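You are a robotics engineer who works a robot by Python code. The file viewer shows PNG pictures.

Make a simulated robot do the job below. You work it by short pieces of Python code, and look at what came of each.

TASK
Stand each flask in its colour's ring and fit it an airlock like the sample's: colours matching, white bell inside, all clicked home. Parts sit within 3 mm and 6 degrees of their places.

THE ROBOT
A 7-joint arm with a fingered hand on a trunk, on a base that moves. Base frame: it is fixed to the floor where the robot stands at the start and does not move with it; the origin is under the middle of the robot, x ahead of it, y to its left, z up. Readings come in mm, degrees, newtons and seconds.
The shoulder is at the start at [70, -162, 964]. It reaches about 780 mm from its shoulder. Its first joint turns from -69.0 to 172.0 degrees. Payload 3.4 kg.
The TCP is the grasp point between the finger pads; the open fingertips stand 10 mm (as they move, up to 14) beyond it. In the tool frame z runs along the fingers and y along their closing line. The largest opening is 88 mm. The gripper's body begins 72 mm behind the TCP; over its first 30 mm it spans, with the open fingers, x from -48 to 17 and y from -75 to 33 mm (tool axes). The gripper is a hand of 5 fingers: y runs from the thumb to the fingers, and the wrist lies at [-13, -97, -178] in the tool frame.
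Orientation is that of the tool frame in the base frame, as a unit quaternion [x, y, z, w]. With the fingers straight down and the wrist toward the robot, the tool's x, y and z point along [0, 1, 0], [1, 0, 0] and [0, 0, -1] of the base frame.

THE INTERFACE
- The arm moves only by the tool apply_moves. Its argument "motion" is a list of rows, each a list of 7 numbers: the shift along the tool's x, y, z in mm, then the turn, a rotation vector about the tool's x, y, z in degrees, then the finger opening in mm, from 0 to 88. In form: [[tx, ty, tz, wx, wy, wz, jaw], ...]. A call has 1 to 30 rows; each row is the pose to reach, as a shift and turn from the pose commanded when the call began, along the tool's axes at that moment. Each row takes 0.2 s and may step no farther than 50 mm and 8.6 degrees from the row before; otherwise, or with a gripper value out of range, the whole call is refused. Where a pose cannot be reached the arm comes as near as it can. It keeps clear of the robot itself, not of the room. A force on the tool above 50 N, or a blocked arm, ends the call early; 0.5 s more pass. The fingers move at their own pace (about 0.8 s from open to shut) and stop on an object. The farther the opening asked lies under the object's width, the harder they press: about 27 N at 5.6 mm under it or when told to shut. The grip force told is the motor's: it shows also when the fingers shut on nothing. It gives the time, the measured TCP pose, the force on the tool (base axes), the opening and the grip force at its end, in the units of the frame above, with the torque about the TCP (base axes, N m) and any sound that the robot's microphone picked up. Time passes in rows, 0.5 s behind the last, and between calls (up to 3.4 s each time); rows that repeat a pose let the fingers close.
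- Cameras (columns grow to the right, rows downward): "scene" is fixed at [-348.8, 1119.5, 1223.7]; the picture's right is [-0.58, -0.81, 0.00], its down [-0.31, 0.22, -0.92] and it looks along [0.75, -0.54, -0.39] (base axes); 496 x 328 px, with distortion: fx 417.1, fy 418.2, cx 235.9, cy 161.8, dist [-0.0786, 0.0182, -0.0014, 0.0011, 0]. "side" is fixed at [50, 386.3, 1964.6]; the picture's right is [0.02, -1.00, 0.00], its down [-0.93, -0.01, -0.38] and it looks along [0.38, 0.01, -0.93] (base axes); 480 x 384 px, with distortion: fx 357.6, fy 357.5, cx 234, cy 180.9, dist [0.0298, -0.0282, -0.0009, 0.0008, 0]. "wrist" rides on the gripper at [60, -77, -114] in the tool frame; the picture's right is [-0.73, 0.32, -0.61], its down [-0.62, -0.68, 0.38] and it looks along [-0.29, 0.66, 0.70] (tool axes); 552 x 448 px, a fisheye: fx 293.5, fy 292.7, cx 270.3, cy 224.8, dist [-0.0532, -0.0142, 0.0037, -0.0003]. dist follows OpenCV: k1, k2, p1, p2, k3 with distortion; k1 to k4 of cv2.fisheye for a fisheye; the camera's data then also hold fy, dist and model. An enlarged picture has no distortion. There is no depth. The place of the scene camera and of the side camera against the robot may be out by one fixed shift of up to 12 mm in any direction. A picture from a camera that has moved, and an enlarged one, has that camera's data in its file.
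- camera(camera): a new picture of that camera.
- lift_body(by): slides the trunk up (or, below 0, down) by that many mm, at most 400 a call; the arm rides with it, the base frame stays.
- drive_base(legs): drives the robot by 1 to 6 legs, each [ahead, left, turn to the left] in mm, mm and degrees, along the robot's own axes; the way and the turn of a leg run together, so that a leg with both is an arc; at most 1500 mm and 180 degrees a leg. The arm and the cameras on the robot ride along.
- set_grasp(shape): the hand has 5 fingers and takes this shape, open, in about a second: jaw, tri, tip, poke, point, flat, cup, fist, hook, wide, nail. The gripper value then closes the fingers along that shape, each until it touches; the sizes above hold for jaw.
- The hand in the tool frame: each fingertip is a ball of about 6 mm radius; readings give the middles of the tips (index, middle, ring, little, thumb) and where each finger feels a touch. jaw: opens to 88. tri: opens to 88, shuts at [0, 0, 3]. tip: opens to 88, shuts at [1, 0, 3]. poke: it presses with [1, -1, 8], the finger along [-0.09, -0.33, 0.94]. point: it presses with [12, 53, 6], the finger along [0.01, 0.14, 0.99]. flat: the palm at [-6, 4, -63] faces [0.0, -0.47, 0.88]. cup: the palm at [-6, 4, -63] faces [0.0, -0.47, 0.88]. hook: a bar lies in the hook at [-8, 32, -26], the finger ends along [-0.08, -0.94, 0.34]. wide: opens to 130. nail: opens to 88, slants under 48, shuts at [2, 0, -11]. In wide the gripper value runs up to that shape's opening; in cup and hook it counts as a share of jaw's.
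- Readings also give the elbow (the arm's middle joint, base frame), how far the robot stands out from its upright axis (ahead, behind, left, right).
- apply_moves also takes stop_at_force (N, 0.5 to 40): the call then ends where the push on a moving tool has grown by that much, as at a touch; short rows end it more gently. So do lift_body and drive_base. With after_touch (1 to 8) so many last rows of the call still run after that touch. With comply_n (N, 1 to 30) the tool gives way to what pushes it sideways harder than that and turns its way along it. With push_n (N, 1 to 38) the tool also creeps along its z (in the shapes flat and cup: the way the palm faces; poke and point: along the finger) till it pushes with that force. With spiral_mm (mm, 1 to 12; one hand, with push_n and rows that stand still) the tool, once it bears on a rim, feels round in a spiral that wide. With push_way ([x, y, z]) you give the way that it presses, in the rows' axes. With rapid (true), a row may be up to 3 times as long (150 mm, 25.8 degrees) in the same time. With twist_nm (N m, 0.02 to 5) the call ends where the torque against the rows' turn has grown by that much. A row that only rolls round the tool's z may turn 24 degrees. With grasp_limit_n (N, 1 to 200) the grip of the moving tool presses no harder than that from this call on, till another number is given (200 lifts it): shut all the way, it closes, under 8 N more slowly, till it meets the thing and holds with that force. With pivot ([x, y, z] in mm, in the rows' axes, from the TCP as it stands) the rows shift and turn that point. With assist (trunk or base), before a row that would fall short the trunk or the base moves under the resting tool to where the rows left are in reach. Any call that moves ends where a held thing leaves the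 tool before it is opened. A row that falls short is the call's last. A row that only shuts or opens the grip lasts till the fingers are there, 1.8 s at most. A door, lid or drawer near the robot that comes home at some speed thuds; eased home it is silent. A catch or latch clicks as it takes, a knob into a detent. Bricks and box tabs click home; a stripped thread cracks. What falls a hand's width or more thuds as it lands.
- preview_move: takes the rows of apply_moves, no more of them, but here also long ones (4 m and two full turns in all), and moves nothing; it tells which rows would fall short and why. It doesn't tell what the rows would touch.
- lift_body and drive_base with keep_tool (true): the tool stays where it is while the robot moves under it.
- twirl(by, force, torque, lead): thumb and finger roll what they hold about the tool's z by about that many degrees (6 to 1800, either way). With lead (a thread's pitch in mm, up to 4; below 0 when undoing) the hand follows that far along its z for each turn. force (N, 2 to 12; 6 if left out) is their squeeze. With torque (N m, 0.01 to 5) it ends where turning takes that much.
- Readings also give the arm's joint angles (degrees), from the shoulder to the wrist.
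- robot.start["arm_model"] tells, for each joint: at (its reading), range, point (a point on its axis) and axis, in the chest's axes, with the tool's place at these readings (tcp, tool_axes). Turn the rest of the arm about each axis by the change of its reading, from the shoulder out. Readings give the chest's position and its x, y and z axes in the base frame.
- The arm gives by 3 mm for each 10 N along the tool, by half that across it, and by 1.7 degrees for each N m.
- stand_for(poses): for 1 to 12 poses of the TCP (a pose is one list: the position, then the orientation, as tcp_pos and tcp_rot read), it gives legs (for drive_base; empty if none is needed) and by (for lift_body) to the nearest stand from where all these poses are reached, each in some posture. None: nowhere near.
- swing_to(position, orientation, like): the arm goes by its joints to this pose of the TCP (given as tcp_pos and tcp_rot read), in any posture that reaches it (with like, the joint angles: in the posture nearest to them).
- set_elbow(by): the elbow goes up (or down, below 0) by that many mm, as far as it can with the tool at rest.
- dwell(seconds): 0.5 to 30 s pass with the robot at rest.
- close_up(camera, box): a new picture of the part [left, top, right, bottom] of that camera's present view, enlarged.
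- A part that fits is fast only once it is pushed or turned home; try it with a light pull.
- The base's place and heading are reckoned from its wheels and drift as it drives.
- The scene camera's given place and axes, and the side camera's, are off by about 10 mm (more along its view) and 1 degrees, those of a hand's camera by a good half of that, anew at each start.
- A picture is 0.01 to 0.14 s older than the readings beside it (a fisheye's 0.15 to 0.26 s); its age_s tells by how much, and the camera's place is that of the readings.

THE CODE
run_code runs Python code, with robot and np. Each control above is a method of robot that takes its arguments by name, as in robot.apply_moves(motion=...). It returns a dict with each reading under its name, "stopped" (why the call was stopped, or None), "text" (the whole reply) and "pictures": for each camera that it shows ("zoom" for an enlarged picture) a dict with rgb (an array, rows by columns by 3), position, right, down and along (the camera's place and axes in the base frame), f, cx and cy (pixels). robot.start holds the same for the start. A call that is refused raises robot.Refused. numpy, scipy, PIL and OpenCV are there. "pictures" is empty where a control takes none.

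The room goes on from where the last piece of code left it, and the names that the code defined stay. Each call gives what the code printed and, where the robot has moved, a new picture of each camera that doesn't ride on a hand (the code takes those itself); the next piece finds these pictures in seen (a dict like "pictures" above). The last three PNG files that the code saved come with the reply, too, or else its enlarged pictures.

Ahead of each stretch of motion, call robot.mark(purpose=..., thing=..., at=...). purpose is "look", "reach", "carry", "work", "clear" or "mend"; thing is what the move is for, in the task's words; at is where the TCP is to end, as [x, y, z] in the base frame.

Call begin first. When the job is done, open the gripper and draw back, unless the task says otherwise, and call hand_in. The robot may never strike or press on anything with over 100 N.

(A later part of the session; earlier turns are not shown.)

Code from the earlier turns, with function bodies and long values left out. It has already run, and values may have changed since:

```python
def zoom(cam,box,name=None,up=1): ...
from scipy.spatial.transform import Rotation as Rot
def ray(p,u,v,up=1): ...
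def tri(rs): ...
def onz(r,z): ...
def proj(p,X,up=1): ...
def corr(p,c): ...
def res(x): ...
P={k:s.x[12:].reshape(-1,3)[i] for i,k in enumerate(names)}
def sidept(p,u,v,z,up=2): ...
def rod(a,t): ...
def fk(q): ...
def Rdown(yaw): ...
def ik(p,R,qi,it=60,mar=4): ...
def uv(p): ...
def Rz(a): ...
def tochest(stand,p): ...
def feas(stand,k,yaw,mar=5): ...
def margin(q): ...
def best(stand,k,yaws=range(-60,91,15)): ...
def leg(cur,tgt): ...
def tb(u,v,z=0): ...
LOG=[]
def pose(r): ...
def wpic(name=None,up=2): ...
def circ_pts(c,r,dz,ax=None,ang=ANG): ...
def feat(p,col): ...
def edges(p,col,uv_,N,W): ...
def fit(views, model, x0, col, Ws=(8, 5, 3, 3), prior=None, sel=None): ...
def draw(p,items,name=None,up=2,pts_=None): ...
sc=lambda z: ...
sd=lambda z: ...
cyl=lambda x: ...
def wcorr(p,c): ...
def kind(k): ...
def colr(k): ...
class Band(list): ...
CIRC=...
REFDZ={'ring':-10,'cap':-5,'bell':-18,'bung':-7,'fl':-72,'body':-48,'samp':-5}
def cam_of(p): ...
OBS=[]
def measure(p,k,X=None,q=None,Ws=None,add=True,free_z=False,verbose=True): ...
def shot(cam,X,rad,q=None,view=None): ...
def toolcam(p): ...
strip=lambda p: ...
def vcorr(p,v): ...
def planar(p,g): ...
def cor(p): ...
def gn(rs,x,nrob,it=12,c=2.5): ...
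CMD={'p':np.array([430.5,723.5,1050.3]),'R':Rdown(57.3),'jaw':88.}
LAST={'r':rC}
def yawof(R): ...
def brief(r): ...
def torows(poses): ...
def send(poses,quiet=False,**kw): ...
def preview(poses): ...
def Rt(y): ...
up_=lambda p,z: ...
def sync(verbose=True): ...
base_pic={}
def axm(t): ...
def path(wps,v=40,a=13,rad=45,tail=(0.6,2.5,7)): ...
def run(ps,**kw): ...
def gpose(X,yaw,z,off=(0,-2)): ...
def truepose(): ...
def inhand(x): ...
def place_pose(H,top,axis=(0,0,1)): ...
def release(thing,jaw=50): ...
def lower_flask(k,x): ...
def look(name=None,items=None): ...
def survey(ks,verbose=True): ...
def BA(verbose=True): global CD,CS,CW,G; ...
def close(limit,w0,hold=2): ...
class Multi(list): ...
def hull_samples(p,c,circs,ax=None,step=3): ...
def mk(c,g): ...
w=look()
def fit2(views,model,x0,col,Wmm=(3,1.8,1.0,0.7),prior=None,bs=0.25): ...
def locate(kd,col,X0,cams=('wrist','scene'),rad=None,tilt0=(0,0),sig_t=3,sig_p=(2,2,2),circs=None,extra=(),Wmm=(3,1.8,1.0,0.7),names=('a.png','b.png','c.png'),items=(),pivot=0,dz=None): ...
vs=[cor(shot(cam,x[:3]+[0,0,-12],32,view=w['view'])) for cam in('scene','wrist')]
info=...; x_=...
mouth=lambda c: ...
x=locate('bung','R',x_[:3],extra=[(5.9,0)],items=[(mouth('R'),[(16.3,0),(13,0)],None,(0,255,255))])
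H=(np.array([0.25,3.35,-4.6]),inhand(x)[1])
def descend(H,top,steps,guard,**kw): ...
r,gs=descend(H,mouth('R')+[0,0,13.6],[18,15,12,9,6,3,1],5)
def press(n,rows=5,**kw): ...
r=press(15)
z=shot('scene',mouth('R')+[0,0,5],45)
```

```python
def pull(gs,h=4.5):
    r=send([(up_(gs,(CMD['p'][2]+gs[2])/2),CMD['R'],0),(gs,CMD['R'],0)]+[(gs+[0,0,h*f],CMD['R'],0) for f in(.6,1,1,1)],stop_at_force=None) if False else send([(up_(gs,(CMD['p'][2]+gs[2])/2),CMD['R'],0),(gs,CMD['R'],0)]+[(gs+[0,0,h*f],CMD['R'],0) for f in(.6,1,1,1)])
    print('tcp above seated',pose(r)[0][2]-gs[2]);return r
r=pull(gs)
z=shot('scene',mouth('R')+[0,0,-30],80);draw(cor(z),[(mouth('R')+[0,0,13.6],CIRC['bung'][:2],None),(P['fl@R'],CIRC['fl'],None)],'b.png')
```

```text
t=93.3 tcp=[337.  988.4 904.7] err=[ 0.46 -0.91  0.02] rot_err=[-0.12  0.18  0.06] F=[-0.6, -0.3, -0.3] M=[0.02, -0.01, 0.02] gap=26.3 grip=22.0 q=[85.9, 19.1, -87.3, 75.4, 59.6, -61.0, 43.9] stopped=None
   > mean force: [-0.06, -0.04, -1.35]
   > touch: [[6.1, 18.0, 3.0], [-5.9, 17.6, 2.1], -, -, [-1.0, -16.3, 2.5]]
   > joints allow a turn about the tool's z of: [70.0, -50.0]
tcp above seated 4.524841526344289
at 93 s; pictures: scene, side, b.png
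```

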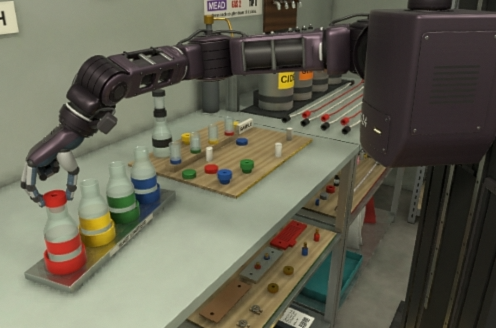

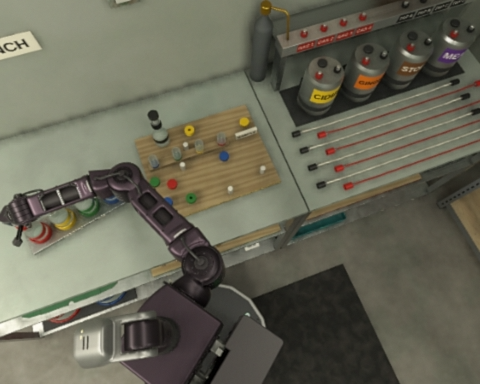

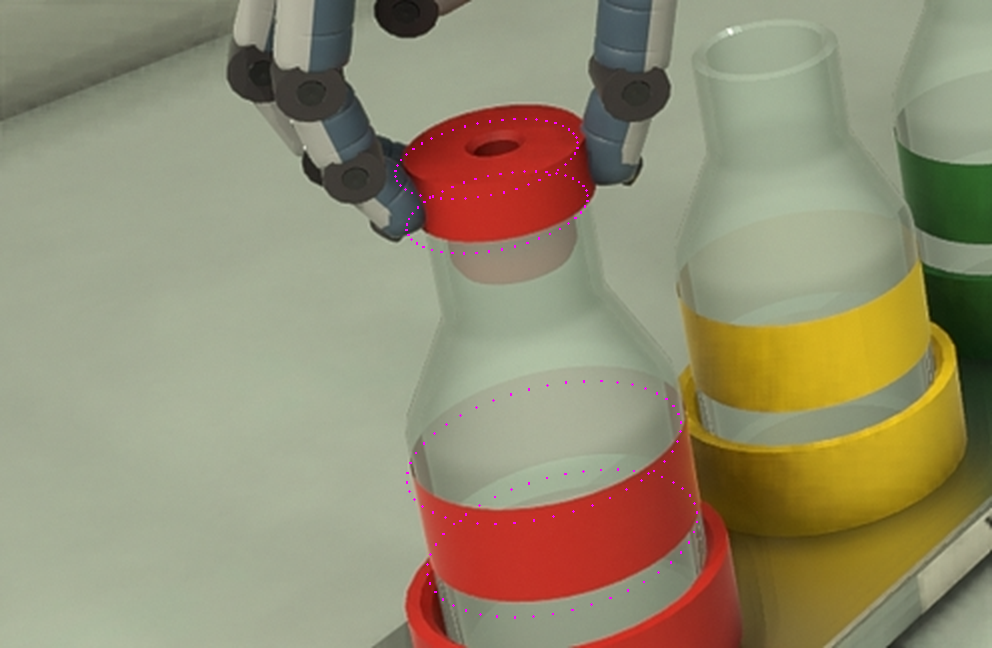

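```python
def setdown_release(gs,thing,jaw=52):
    robot.mark(purpose='clear',thing=thing,at=gs.tolist())
    return send([(gs+[0,0,1.5],CMD['R'],0),(gs-[0,0,0.3],CMD['R'],0),(gs-[0,0,0.3],CMD['R'],jaw)])
r=setdown_release(gs+[0,0,0.5],'red bung')
g,Rg=gpose(P['bungY'],15,P['bungY'][2]-3,off=(0,0.8))
robot.mark(purpose='reach',thing='yellow bung',at=g.tolist())
ps=path([(up_(CMD['p'],945),None,54),(tb(290,300,935),Rt(25),54),(up_(g,895),Rg,54),(g+[0,0,24],None,54)],v=42,a=13,rad=[25,110,50]);print(len(ps))
r=run(ps)
w=look('a.png',['bungY','bell2','bodyY','bodyG','samp'])
```

```text
t=95.2 tcp=[337.7 988.8 899.8] err=[ 1.16 -0.51 -0.58] rot_err=[-0.12  0.18  0.06] F=[-0.6, 1.1, 0.3] M=[0.0, 0.05, -0.02] gap=52.3 grip=0.0 q=[85.4, 18.9, -87.4, 74.9, 59.3, -60.5, 43.8] stopped=None
   > joints allow a turn about the tool's z of: [70.0, -50.0]
25
t=100.7 tcp=[730.3 512.4 816.6] err=[ 2.1  -4.87 -1.01] rot_err=[-0.36  0.31  0.4 ] F=[0.4, 0.2, -0.2] M=[-0.03, 0.02, 0.03] gap=53.4 grip=0.0 q=[70.3, 85.5, -89.6, 72.0, 85.8, -33.6, 12.0] stopped=None
   > joints allow a turn about the tool's z of: [0.0, 0.0]
v20 mean pose minus cmd [ 2.13 -4.94 -1.29]
at 101 s; pictures: scene, side, a.png
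```

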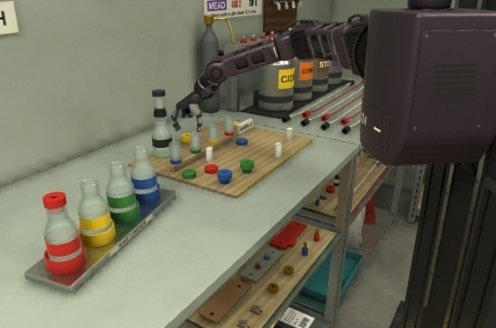

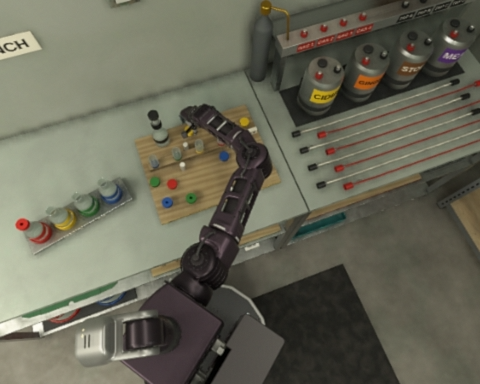

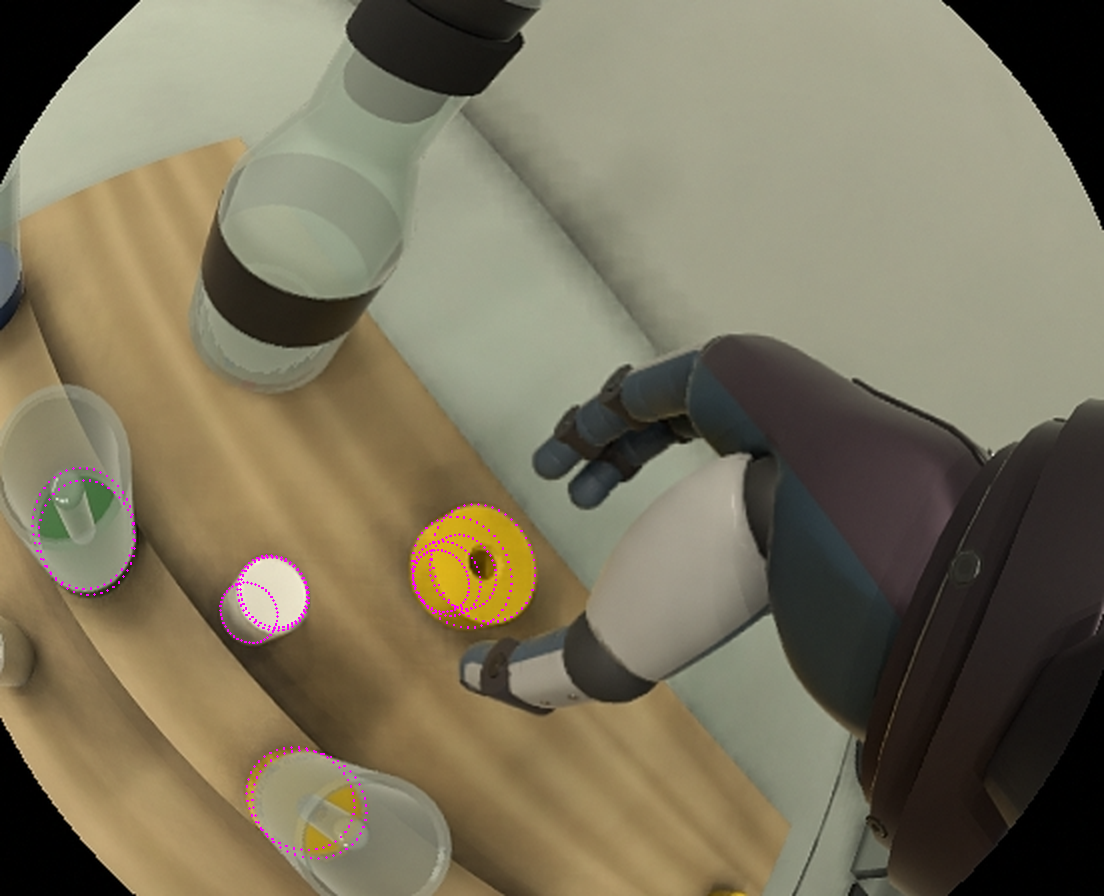

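```python
def go_down(g,jaw,steps=(19,13,8,4,1.5,0)):
    h=CMD['p'][2]-g[2];j0=CMD['jaw']
    return send([(g+[0,0,s],CMD['R'],jaw+(j0-jaw)*s/h) for s in steps if s<h])
def check_pick(k,others,extra=()):
    w=look();survey([k]+others,False);BA(False);p_,R_=truepose();t=R_.T@(P[k]-p_)
    print(k,'in tool',t,'true-cmd',p_-CMD['p'])
    z=shot('wrist',P[k]+[0,0,-12],42,view=w['view']);draw(cor(z),[(P[k],list(CIRC[kind(k)])+list(extra),None)],'a.png');return t
r=go_down(g,50)
t=check_pick('bungY',['bell2'])
```

```text
t=102.3 tcp=[731.5 511.9 794.3] err=[ 3.3  -5.37  0.69] rot_err=[-0.25  0.26  0.81] F=[-0.6, -0.8, 0.3] M=[-0.02, 0.01, -0.02] gap=50.2 grip=0.0 q=[67.1, 83.7, -90.6, 69.5, 88.5, -29.2, 10.1] stopped=None
   > joints allow a turn about the tool's z of: [0.0, 0.0]
v21 mean pose minus cmd [ 2.69 -5.04  0.12]
bungY in tool [ 4.36  0.91 -3.31] true-cmd [ 2.38 -4.05 -0.14]
at 102 s; pictures: scene, side, a.png
```

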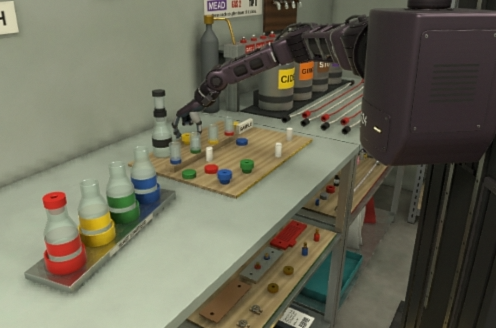

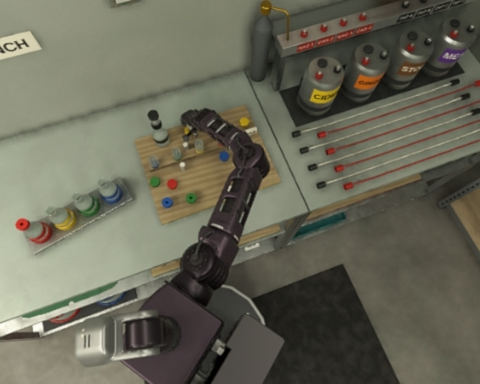

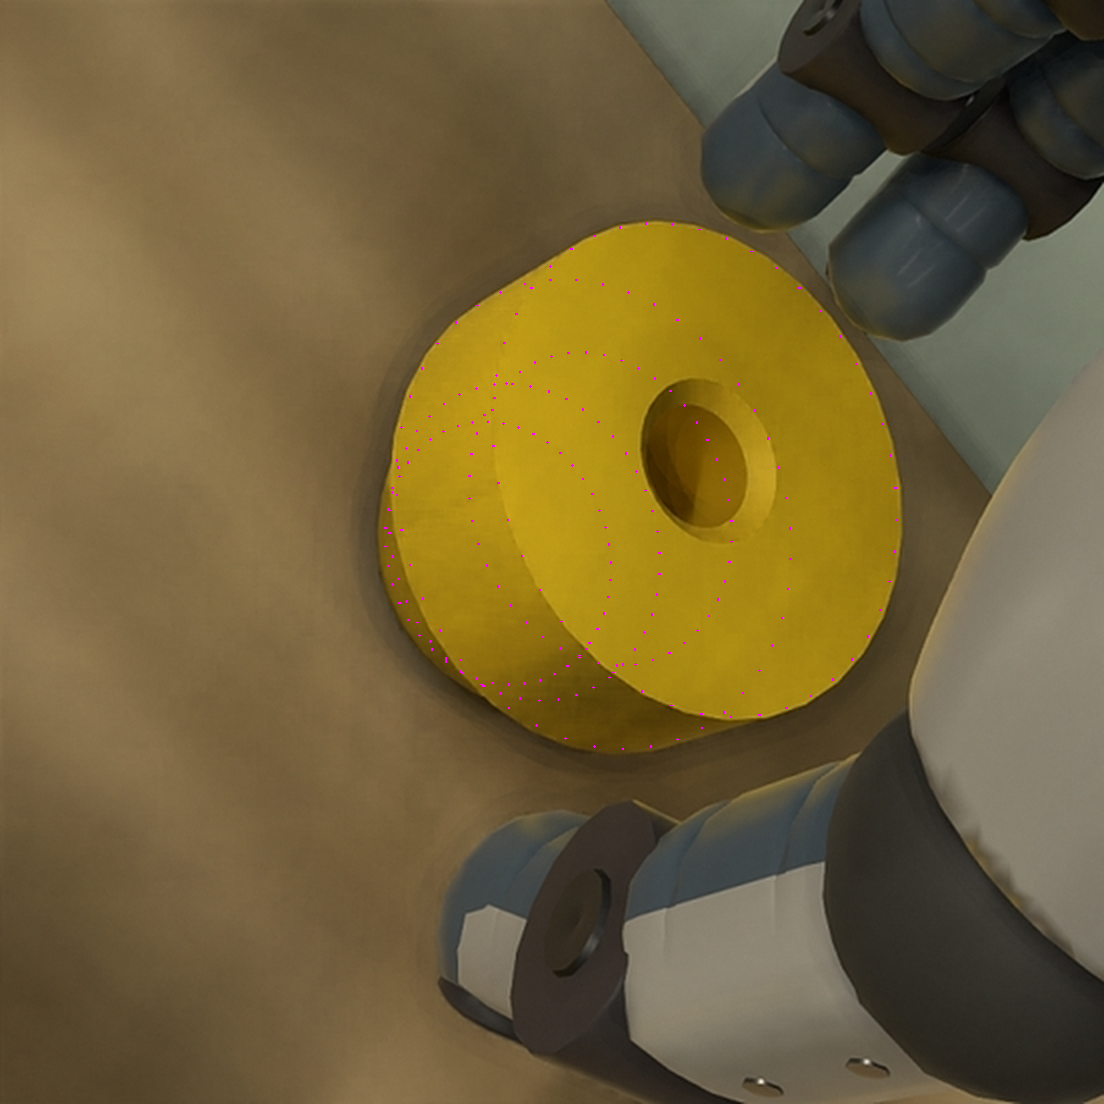

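```python
def nudge(t,want,jaws,gain=0.6):
    d=CMD['R']@np.array([t[0]-want[0],t[1]-want[1],0])*gain;p=CMD['p']+d
    return send([(p,CMD['R'],j) for j in jaws])
r=nudge(t,(0,0.8),(46,42),0.55)
t=check_pick('bungY',['bell2'])
```

```text
t=104.0 tcp=[727.1 518.1 793.1] err=[ 0.25 -1.16 -0.51] rot_err=[-0.1   0.31  0.81] F=[-0.2, -0.5, 0.3] M=[0.0, -0.01, 0.0] gap=42.5 grip=0.0 q=[67.5, 83.5, -90.7, 70.7, 86.4, -29.6, 12.5] stopped=None
   > joints allow a turn about the tool's z of: [0.0, 0.0]
v22 mean pose minus cmd [ 0.86 -1.15 -0.67]
bungY in tool [-1.42  0.72 -4.05] true-cmd [ 0.57 -1.25 -0.9 ]
at 104 s; pictures: scene, side, a.png
```

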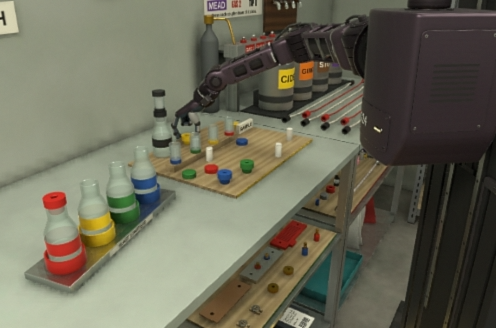

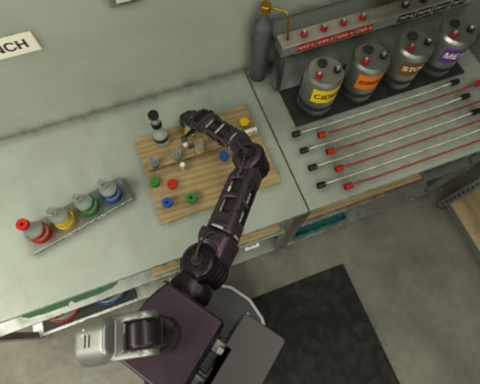

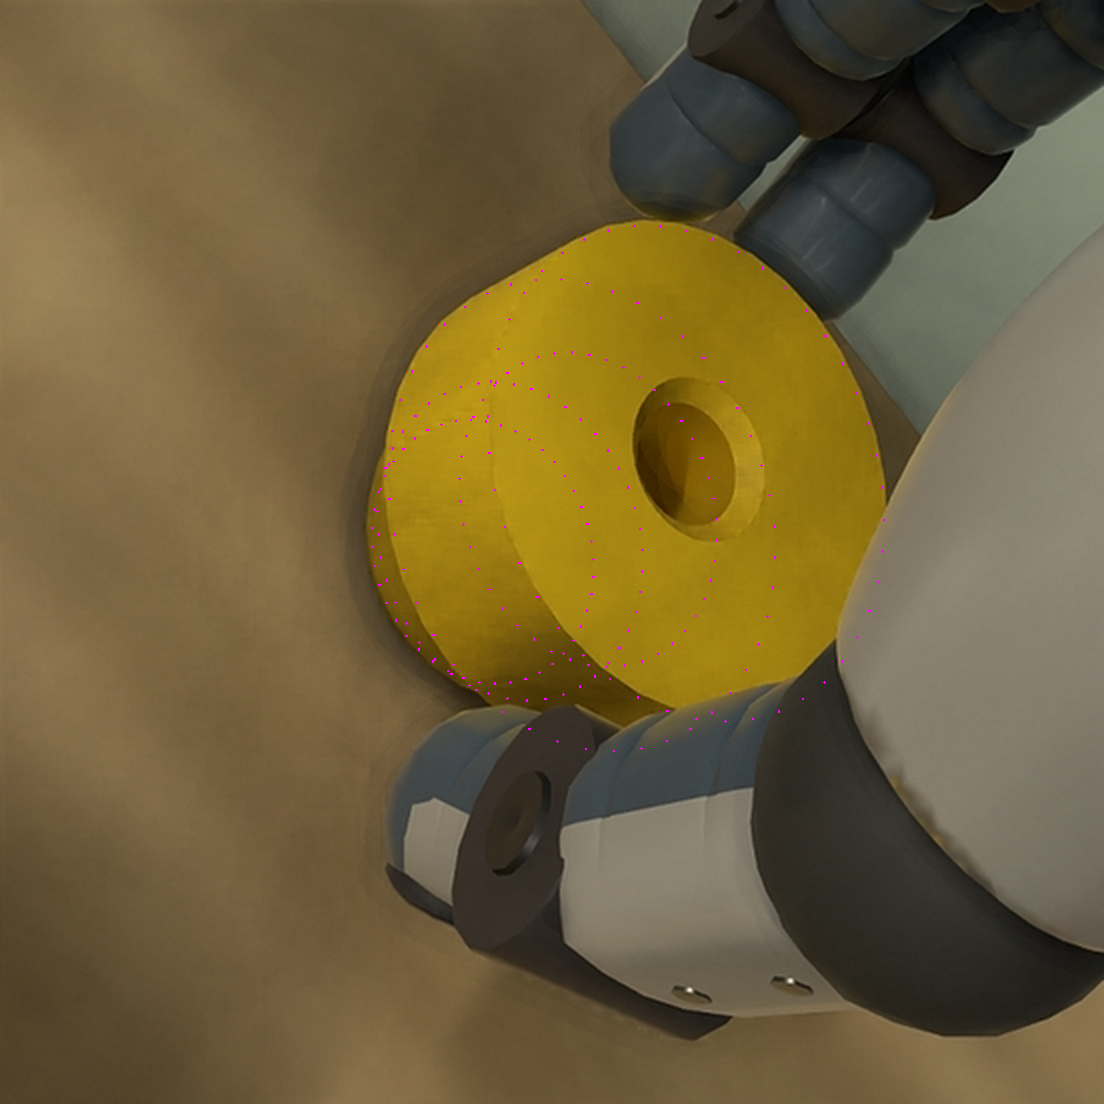

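```python
def close(limit,w0,hold=2,at=None):
    p=CMD['p'] if at is None else at
    r=send([(p,CMD['R'],j) for j in list(np.atleast_1d(w0))+[0]*(1+hold)],grasp_limit_n=limit);print(r['fingertips']);return r
def settle(s=0.5):
    r=robot.dwell(seconds=s);LAST['r']=r;LOG.append(r['text']);brief(r);return r
def tool_fit(kd,col,t0,extra=(),items=(),cams=('wrist','scene'),**kw):
    p_,R_=truepose();a=R_@[0,0,-1];x=locate(kd,col,p_+R_@t0,extra=extra,items=items,cams=cams,**kw);H=inhand(x);print('in hand',H[0],np.degrees(H[1][:2]),'true-cmd',p_-CMD['p']);return x,H
r=close(22,37,at=CMD['p']+CMD['R']@[-1.3,0,0])
H=(np.array([0,3.2,-4.3]),np.array([0,0,-1.]))
Rg=Rt(55);g=mouth('Y')+[0,0,36]-Rg@H[0]
robot.mark(purpose='carry',thing='yellow bung',at=(g-[0,0,22]).tolist())
ps=path([(up_(CMD['p'],905),None,0),(tb(285,290,945),Rt(25),0),(up_(g,955),Rg,0),(g,None,0)],v=40,a=12,rad=[40,110,30]);print(len(ps))
r=run(ps);r=settle()
w=look();survey(['ringR','ringY','ringG','fl@Y','fl@G'],False);BA(False)
x,H=tool_fit('bung','Y',H[0],extra=[(5.9,0)],items=[(mouth('Y'),[(16.3,0),(13,0)],None,(0,255,255))])
print('plug end minus mouth',x[:3]+axm(x[3:5])@[0,0,-27.5]-mouth('Y'))
```

```text
t=106.2 tcp=[727.  518.6 793.3] err=[-0.61  0.4  -0.31] rot_err=[0.   0.26 1.07] F=[-0.5, -0.2, -0.1] M=[-0.03, -0.02, 0.0] gap=25.1 grip=21.9 q=[67.4, 83.7, -90.7, 70.9, 86.3, -29.5, 12.7] stopped=None
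   > mean force: [0.0, -0.06, -0.02]
   > touch: [[6.0, 16.5, 3.4], [-6.6, 18.5, 2.9], -, -, [0.0, -15.7, 2.4]]
   > joints allow a turn about the tool's z of: [0.0, 0.0]
[[6.5, 19.4, 3.1], [-8.3, 21.2, 3.4], [-21.3, -5.1, -53.2], [-30.3, -6.6, -58.6], [-0.7, -20.4, 1.3]]
24
t=112.0 tcp=[382.8 916.3 924.2] err=[ 0.23 -0.7   1.15] rot_err=[ 0.06  0.45 -0.06] F=[-0.8, 0.1, 0.1] M=[-0.02, 0.02, 0.0] gap=24.3 grip=22.2 q=[87.5, 34.4, -86.0, 91.6, 62.2, -64.5, 43.5] stopped=None
   > touch: [[6.6, 15.3, 3.8], [-7.7, 18.3, 3.4], -, -, [-1.3, -16.9, 1.9]]
   > joints allow a turn about the tool's z of: [90.0, -70.0]
t=112.5 tcp=[381.6 917.  923.5] err=[-0.97  0.    0.45] rot_err=[0.01 0.11 0.29] F=[-0.1, -0.9, -0.7] M=[0.03, 0.04, -0.03] gap=24.3 grip=21.9 q=[87.5, 34.4, -86.1, 91.8, 62.0, -64.5, 43.2] stopped=None
   > mean force: [-0.48, -0.04, 0.21]
   > touch: [[6.0, 16.4, 3.4], [-8.7, 17.6, 2.6], -, -, [-1.8, -15.5, 1.9]]
v23 mean pose minus cmd [-0.71 -0.01  0.38]
bungY top=[385.32 918.26 926.23] tilt=[-0.68  0.15] [wrist 70/122 bias 0.16] [scene 122/160 bias 0.12]
in hand [-3.59  2.38 -3.66] [0.11 0.72] true-cmd [-1.32 -0.17 -0.47]
plug end minus mouth [ 1.61 -2.3   7.34]
at 113 s; pictures: scene, side, a.png, b.png
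```

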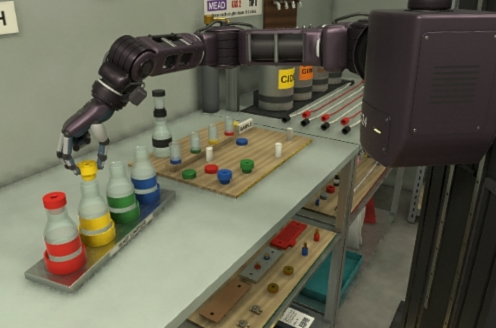

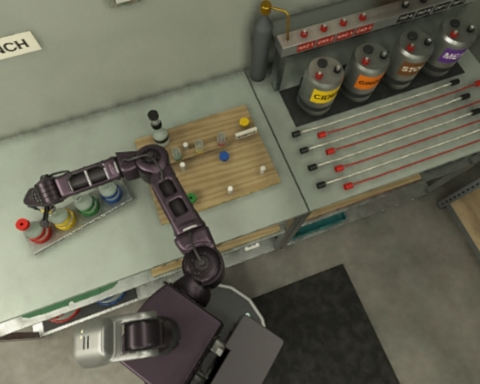

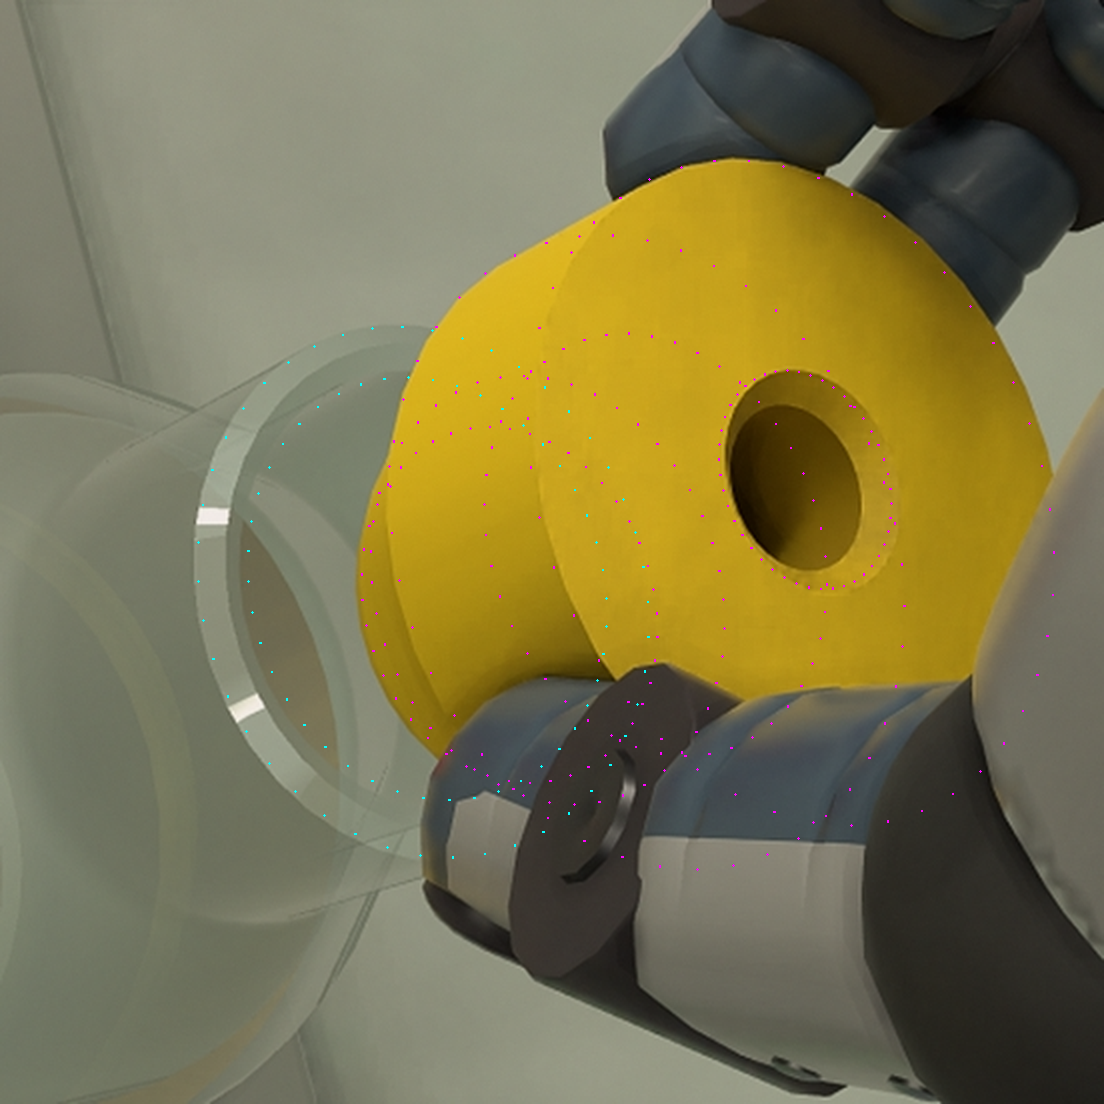

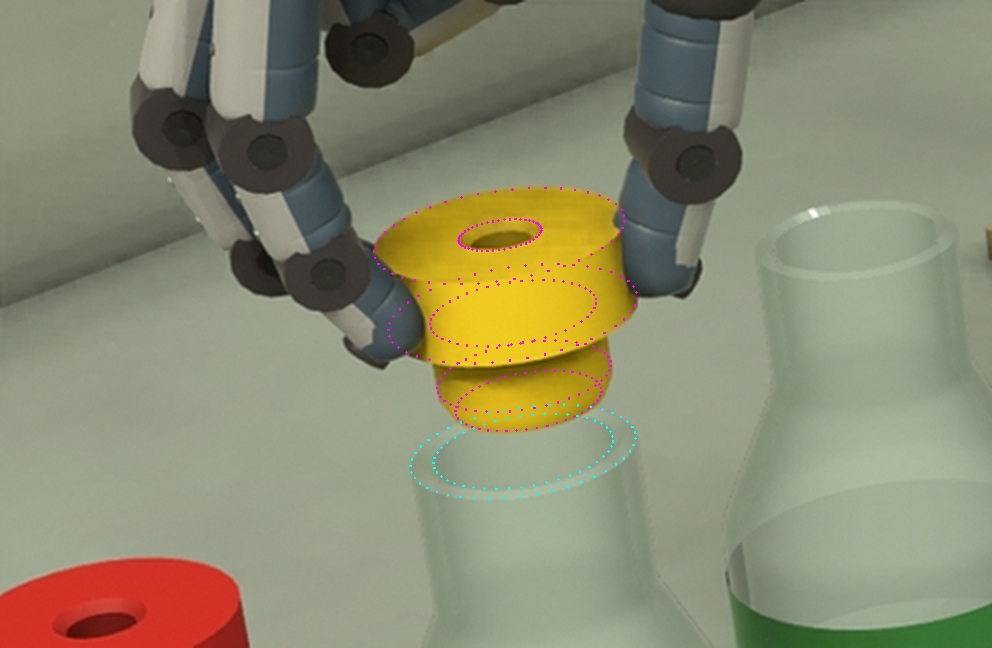

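```python
def seat_bung(c,name):
    global gs
    r,gs=descend(H,mouth(c)+[0,0,13.2],[18,15,12,9,6,3,1],5)
    if CMD['p'][2]-gs[2]>4: return False
    robot.mark(purpose='work',thing=name+' bung',at=gs.tolist())
    r=press(15);ok='snap' in r['text'] or 'click' in r['text'];print('pressed',pose(r)[0]-gs)
    if not ok: return False
    r=pull(gs)
    z=shot('scene',mouth(c)+[0,0,-30],80);draw(cor(z),[(mouth(c)+[0,0,13.6],CIRC['bung'][:2],None),(P['fl@'+c],CIRC['fl'],None)],'b.png')
    return True
print(seat_bung('Y','yellow'))
```

```text
t=114.8 tcp=[379.8 919.2 904.8] err=[0.22 0.33 2.89] rot_err=[-0.    0.33  0.17] F=[0.3, 1.0, 0.8] M=[-0.05, -0.04, -0.02] gap=24.3 grip=22.7 q=[84.9, 34.2, -86.4, 91.8, 58.8, -62.4, 44.8] stopped=None
   > touch: [[5.5, 15.2, 2.8], [-8.5, 19.1, 2.8], -, -, [-0.7, -15.5, 2.6]]
   > joints allow a turn about the tool's z of: [90.0, -70.0]
tcp above seated 3.886370730258818 cmd above 1.0 side [0.22 0.33]
t=116.1 tcp=[379.7 917.9 900.4] err=[ 0.12 -0.97 -1.51] rot_err=[0.43 0.04 0.16] F=[0.6, -0.5, 15.3] M=[-0.02, -0.04, -0.01] gap=24.7 grip=22.0 q=[84.1, 34.0, -86.3, 91.0, 58.3, -61.6, 44.3] stopped=None
   > mean force: [0.64, -0.64, 10.53]
   > touch: [[5.4, 16.2, 3.4], [-8.3, 17.8, 3.2], -, -, [-1.6, -15.4, 1.8]]
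   > joints allow a turn about the tool's z of: [90.0, -70.0]
   > heard: snap
sync: dp [-0.32  0.68 -9.53] dR [0.01 0.01 0.02] rms 0.85
pressed [ 0.12 -0.97 -0.51]
t=117.3 tcp=[379.9 918.5 906. ] err=[ 0.32 -0.37  0.59] rot_err=[0.2  0.17 0.04] F=[0.1, 0.4, -1.1] M=[0.01, 0.01, 0.02] gap=24.7 grip=21.6 q=[84.9, 34.4, -85.9, 92.1, 58.9, -62.9, 44.6] stopped=None
   > mean force: [-0.53, -0.24, -1.45]
   > touch: [[5.0, 15.9, 3.2], [-7.7, 17.3, 2.5], -, -, [-1.5, -16.3, 2.0]]
   > joints allow a turn about the tool's z of: [90.0, -70.0]
tcp above seated 5.086370730258864
True
at 117 s; pictures: scene, side, b.png
```

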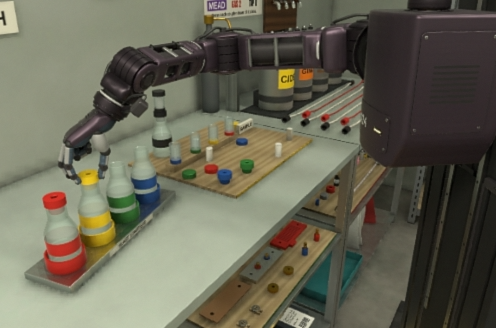

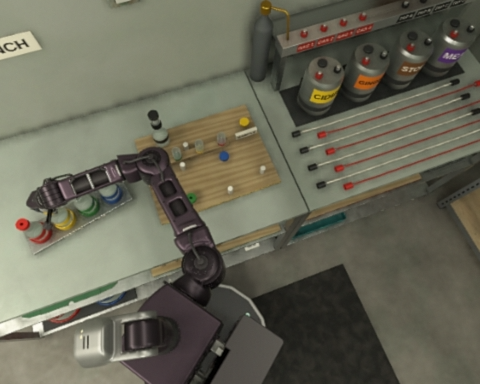

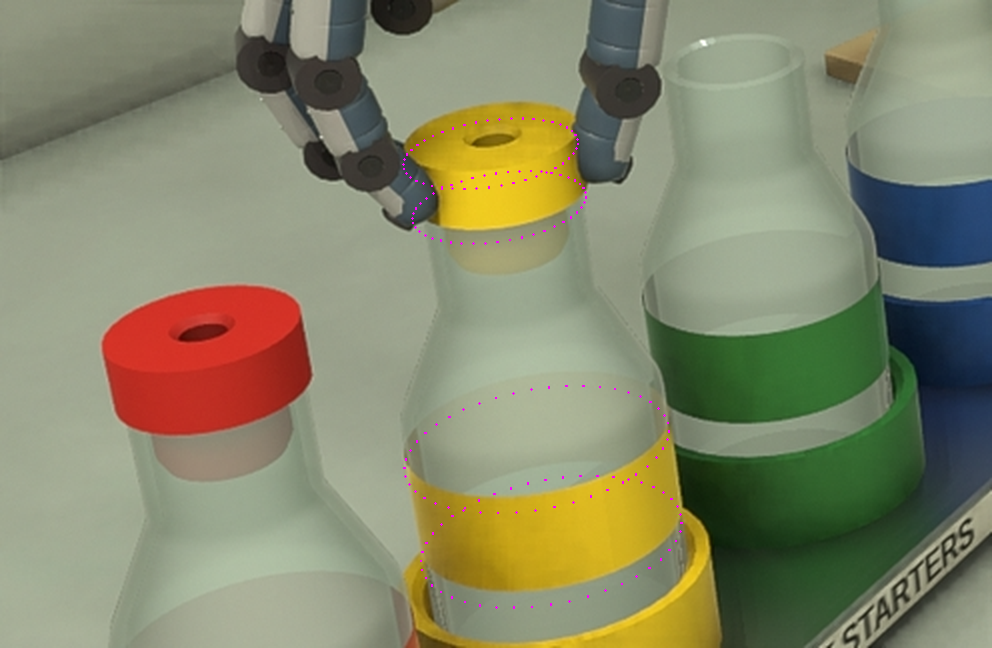

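```python
r=setdown_release(gs+[0,0,0.7],'yellow bung')
g,Rg=gpose(P['bungG'],50,P['bungG'][2]-3.5,off=(0,0.8))
robot.mark(purpose='reach',thing='green bung',at=g.tolist())
ps=path([(up_(CMD['p'],942),None,54),(tb(215,480,935),Rg,54),(up_(g,870),Rg,54),(g,None,52)],v=40,a=13,rad=[22,90,50]);print(len(ps))
r=run(ps)
r=send([(g,Rg,44)])
t=check_pick('bungG',['capR','bungB','capG','bell1'])
```

```text
t=119.2 tcp=[378.2 919.2 901.8] err=[-1.38  0.33  0.49] rot_err=[0.2  0.17 0.04] F=[0.1, 0.5, -0.2] M=[0.02, -0.03, -0.02] gap=53.2 grip=0.0 q=[84.4, 34.2, -86.0, 92.0, 58.5, -62.5, 44.7] stopped=None
   > joints allow a turn about the tool's z of: [90.0, -70.0]
20
t=123.6 tcp=[459.5 498.8 794.7] err=[-0.73 -0.17  1.47] rot_err=[0.02 0.11 0.19] F=[0.5, -0.5, 0.7] M=[0.0, 0.0, 0.0] gap=52.5 grip=0.1 q=[77.8, 111.5, -112.6, 129.9, 55.3, -24.9, 19.5] stopped=None
   > joints allow a turn about the tool's z of: [0.0, 0.0]
t=124.5 tcp=[459.5 498.7 794.8] err=[-0.73 -0.27  1.57] rot_err=[0.02 0.11 0.19] F=[0.2, 0.0, 0.1] M=[0.03, 0.01, 0.01] gap=42.4 grip=0.1 q=[77.8, 111.5, -112.6, 129.9, 55.3, -24.9, 19.5] stopped=None
   > mean force: [0.13, -0.04, -0.17]
   > joints allow a turn about the tool's z of: [0.0, 0.0]
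v24 mean pose minus cmd [-0.57 -0.12  0.99]
bungG in tool [-0.36  1.5  -3.94] true-cmd [-0.68 -0.51 -0.19]
at 125 s; pictures: scene, side, a.png
```

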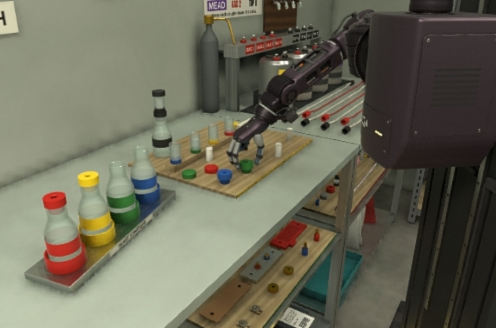

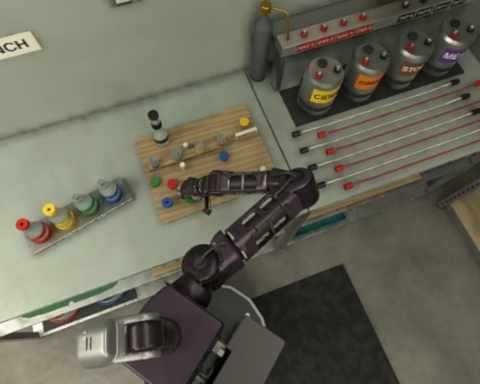

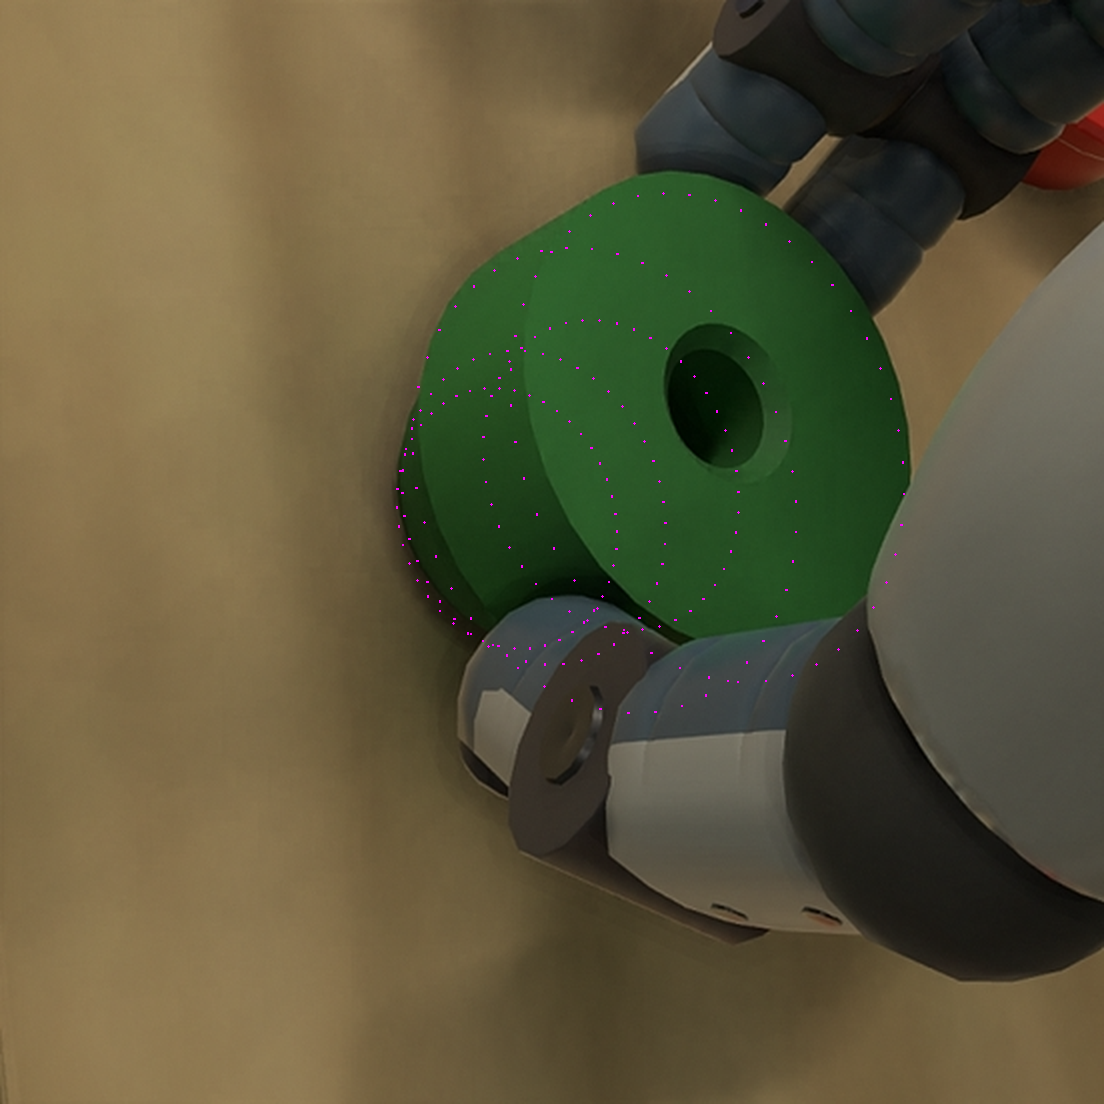

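```python
OBS[:]=[o for o in OBS if not(o['k']=='bungG' and o['p'].get('view')=='v24' and o['p']['cam']=='wrist')]
BA(False);print(r['fingertips']);print(r['text'])
x=locate('bung','G',P['bungG'],extra=[(5.9,0)],sig_t=5);print(x[:3]-P['bungG'],inhand(x))
```

```text
[[7.8, 27.7, 3.6], [-7.7, 28.4, 4.2], [-20.4, -5.7, -46.0], [-29.8, -6.8, -51.8], [0.2, -27.9, 2.5]]
clock: 124.5
tcp_pos: [459.5, 498.7, 794.8]
tcp_rot: [0.166, 0.986, 0.0, -0.001]
contact_force: [0.2, 0.0, 0.1]
mean force: [0.13, -0.04, -0.17]
moment: [0.03, 0.01, 0.01]
finger_gap: 42.4
gripper_force: 0.1
shape: tri
fingertips: [[7.8, 27.7, 3.6], [-7.7, 28.4, 4.2], [-20.4, -5.7, -46.0], [-29.8, -6.8, -51.8], [0.2, -27.9, 2.5]]
joint angles: [77.8, 111.5, -112.6, 129.9, 55.3, -24.9, 19.5]
elbow: [343.5, 184.7, 1111.5]
joints allow a turn about the tool's z of: [0.0, 0.0]
trunk travel left (down, up): [-592.0, 348.0]
robot x, y, heading: [-29.8, 449.0, 56.7]
stands out: [367.0, 260.0, 260.0, 549.0]
chest position: [3.7, 452.2, 1110.1]
chest axes: [[0.5447, 0.8384, -0.02], [-0.8381, 0.5451, 0.0227], [0.0299, 0.0044, 0.9995]]
bungG top=[460.67 501.52 796.72] tilt=[-0.53  0.42] [wrist 61/121 bias 0.12] [scene 125/154 bias 0.00]
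[ 0.27  1.77 -0.26] (array([-0.04,  3.25, -3.68]), array([-0.  ,  0.01, -1.  ]))
at 125 s; pictures: a.png, b.png
```

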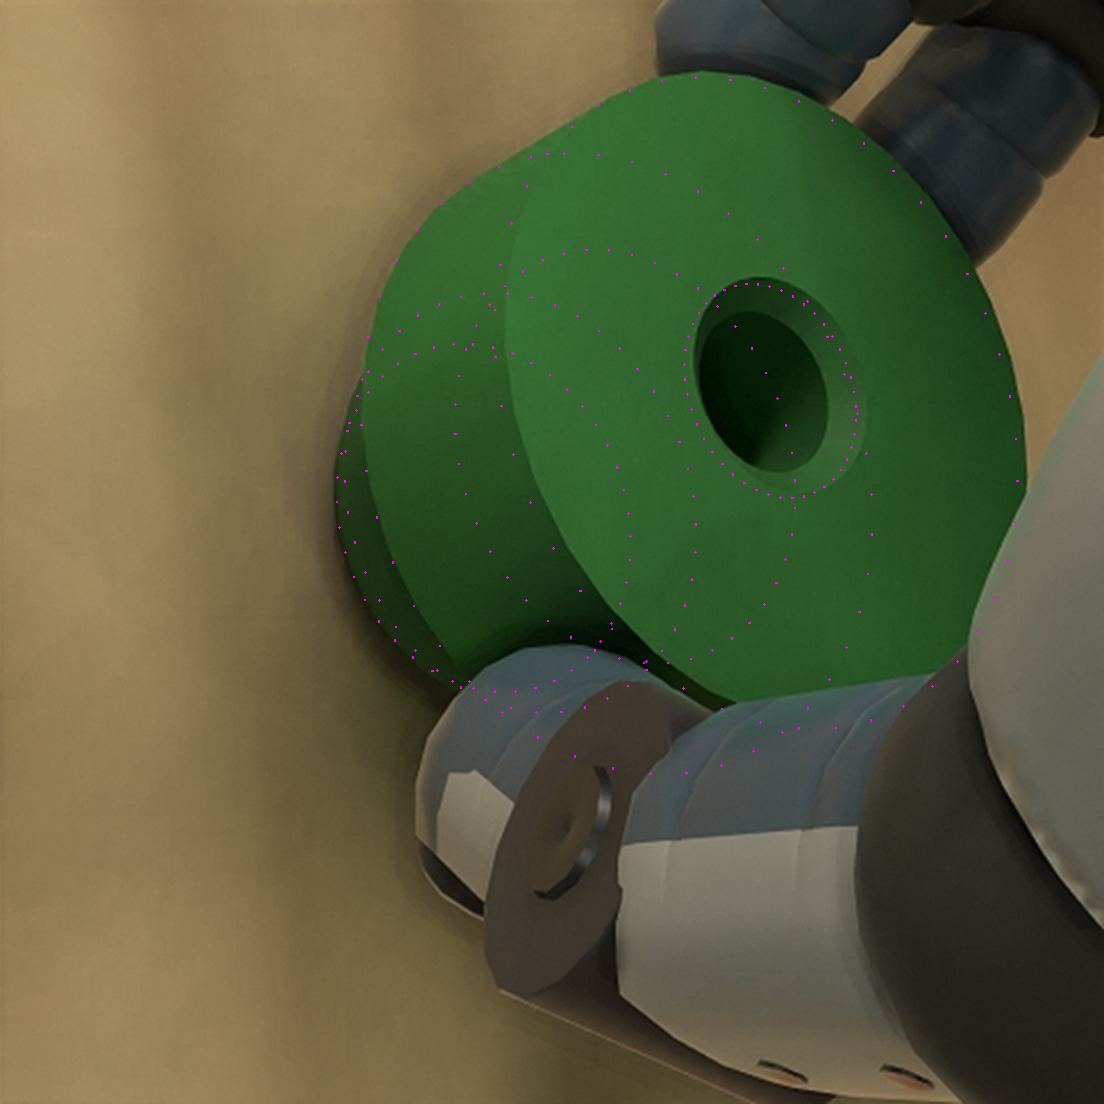

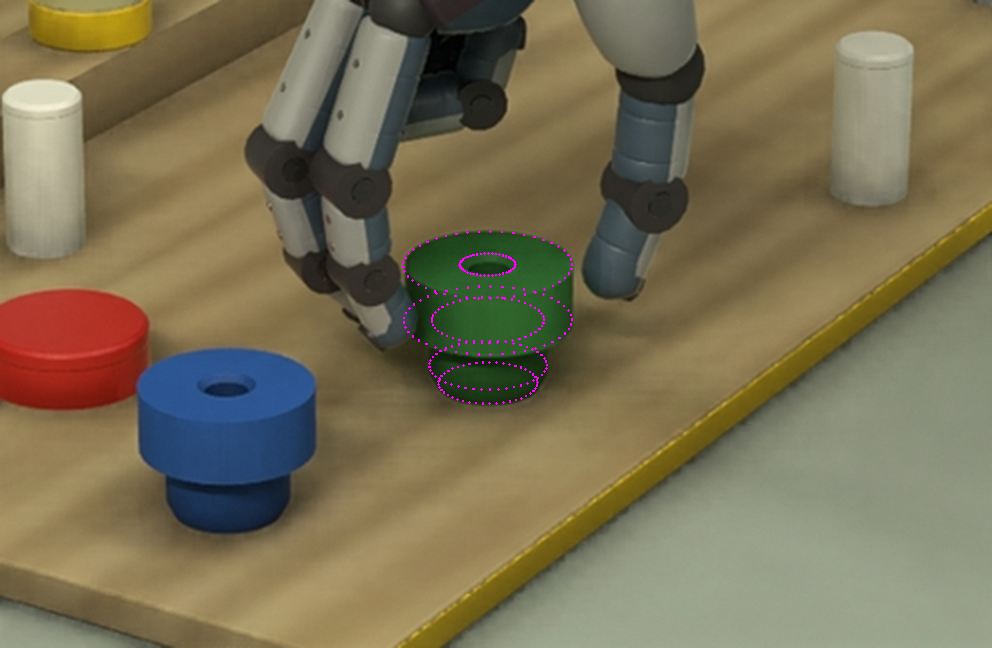

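```python
OBS[:]=[o for o in OBS if o['k']!='bungG' or o['p'].get('view')!='v24']
r=close(21,[],hold=2,at=CMD['p']+CMD['R']@[0,1.2,0])
H=(np.array([0,3.0,-4.]),np.array([0,0,-1.]))
Rg=Rt(55);g=mouth('G')+[0,0,36]-Rg@H[0]
robot.mark(purpose='carry',thing='green bung',at=(g-[0,0,22]).tolist())
ps=path([(up_(CMD['p'],880),None,0),(tb(215,480,950),Rg,0),(up_(g,955),Rg,0),(g,None,0)],v=40,a=12,rad=[50,80,30]);print(len(ps))
r=run(ps);r=settle()
w=look();survey(['ringY','ringG','ringB','fl@G','fl@B'],False);BA(False)
x,H=tool_fit('bung','G',H[0],extra=[(5.9,0)],items=[(mouth('G'),[(16.3,0),(13,0)],None,(0,255,255))])
print('plug end minus mouth',x[:3]+axm(x[3:5])@[0,0,-27.5]-mouth('G'))
```

```text
t=126.3 tcp=[460.1 499.4 794.7] err=[-0.53 -0.71  1.47] rot_err=[0.02 0.11 0.19] F=[-0.7, -0.1, 0.1] M=[-0.06, -0.01, -0.02] gap=24.1 grip=21.6 q=[77.9, 111.2, -112.7, 129.9, 55.0, -25.1, 20.0] stopped=None
   > mean force: [-0.15, -0.11, 0.26]
   > touch: [[6.9, 16.0, 3.2], [-4.9, 16.7, 3.4], -, -, [-0.5, -17.8, 1.8]]
   > joints allow a turn about the tool's z of: [0.0, 0.0]
[[7.9, 18.0, 3.1], [-7.1, 19.2, 3.4], [-20.9, -5.7, -52.3], [-29.7, -7.2, -56.5], [0.0, -20.5, 2.8]]
18
t=130.1 tcp=[429.1 846.5 923.3] err=[-0.59  1.01 -0.29] rot_err=[0.24 0.09 0.05] F=[1.4, -0.1, 0.6] M=[-0.02, 0.02, 0.0] gap=23.9 grip=21.0 q=[84.5, 49.2, -81.6, 102.7, 63.6, -64.7, 38.3] stopped=None
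   > touch: [[7.0, 16.0, 2.6], [-5.5, 17.3, 2.5], -, -, [1.2, -18.5, 2.1]]
   > joints allow a turn about the tool's z of: [100.0, -70.0]
t=130.6 tcp=[429.1 846.5 923.4] err=[-0.59  1.01 -0.19] rot_err=[0.24 0.09 0.05] F=[-0.3, -1.1, 0.7] M=[0.01, 0.01, -0.04] gap=23.9 grip=20.9 q=[84.5, 49.2, -81.6, 102.7, 63.6, -64.7, 38.3] stopped=None
   > mean force: [-0.56, -0.01, -0.29]
   > touch: [[6.9, 16.4, 2.7], [-5.0, 16.4, 3.9], -, -, [0.3, -18.0, 1.8]]
v25 mean pose minus cmd [-0.27  1.06 -0.3 ]
bungG top=[429.24 846.72 925.7 ] tilt=[-0.15 -0.74] [wrist 82/121 bias 0.20] [scene 130/162 bias 0.06]
in hand [ 0.19  0.81 -3.12] [0.9  0.16] true-cmd [-0.48  0.41 -1.01]
plug end minus mouth [-0.91 -1.9   6.57]
at 131 s; pictures: scene, side, a.png, b.png
```

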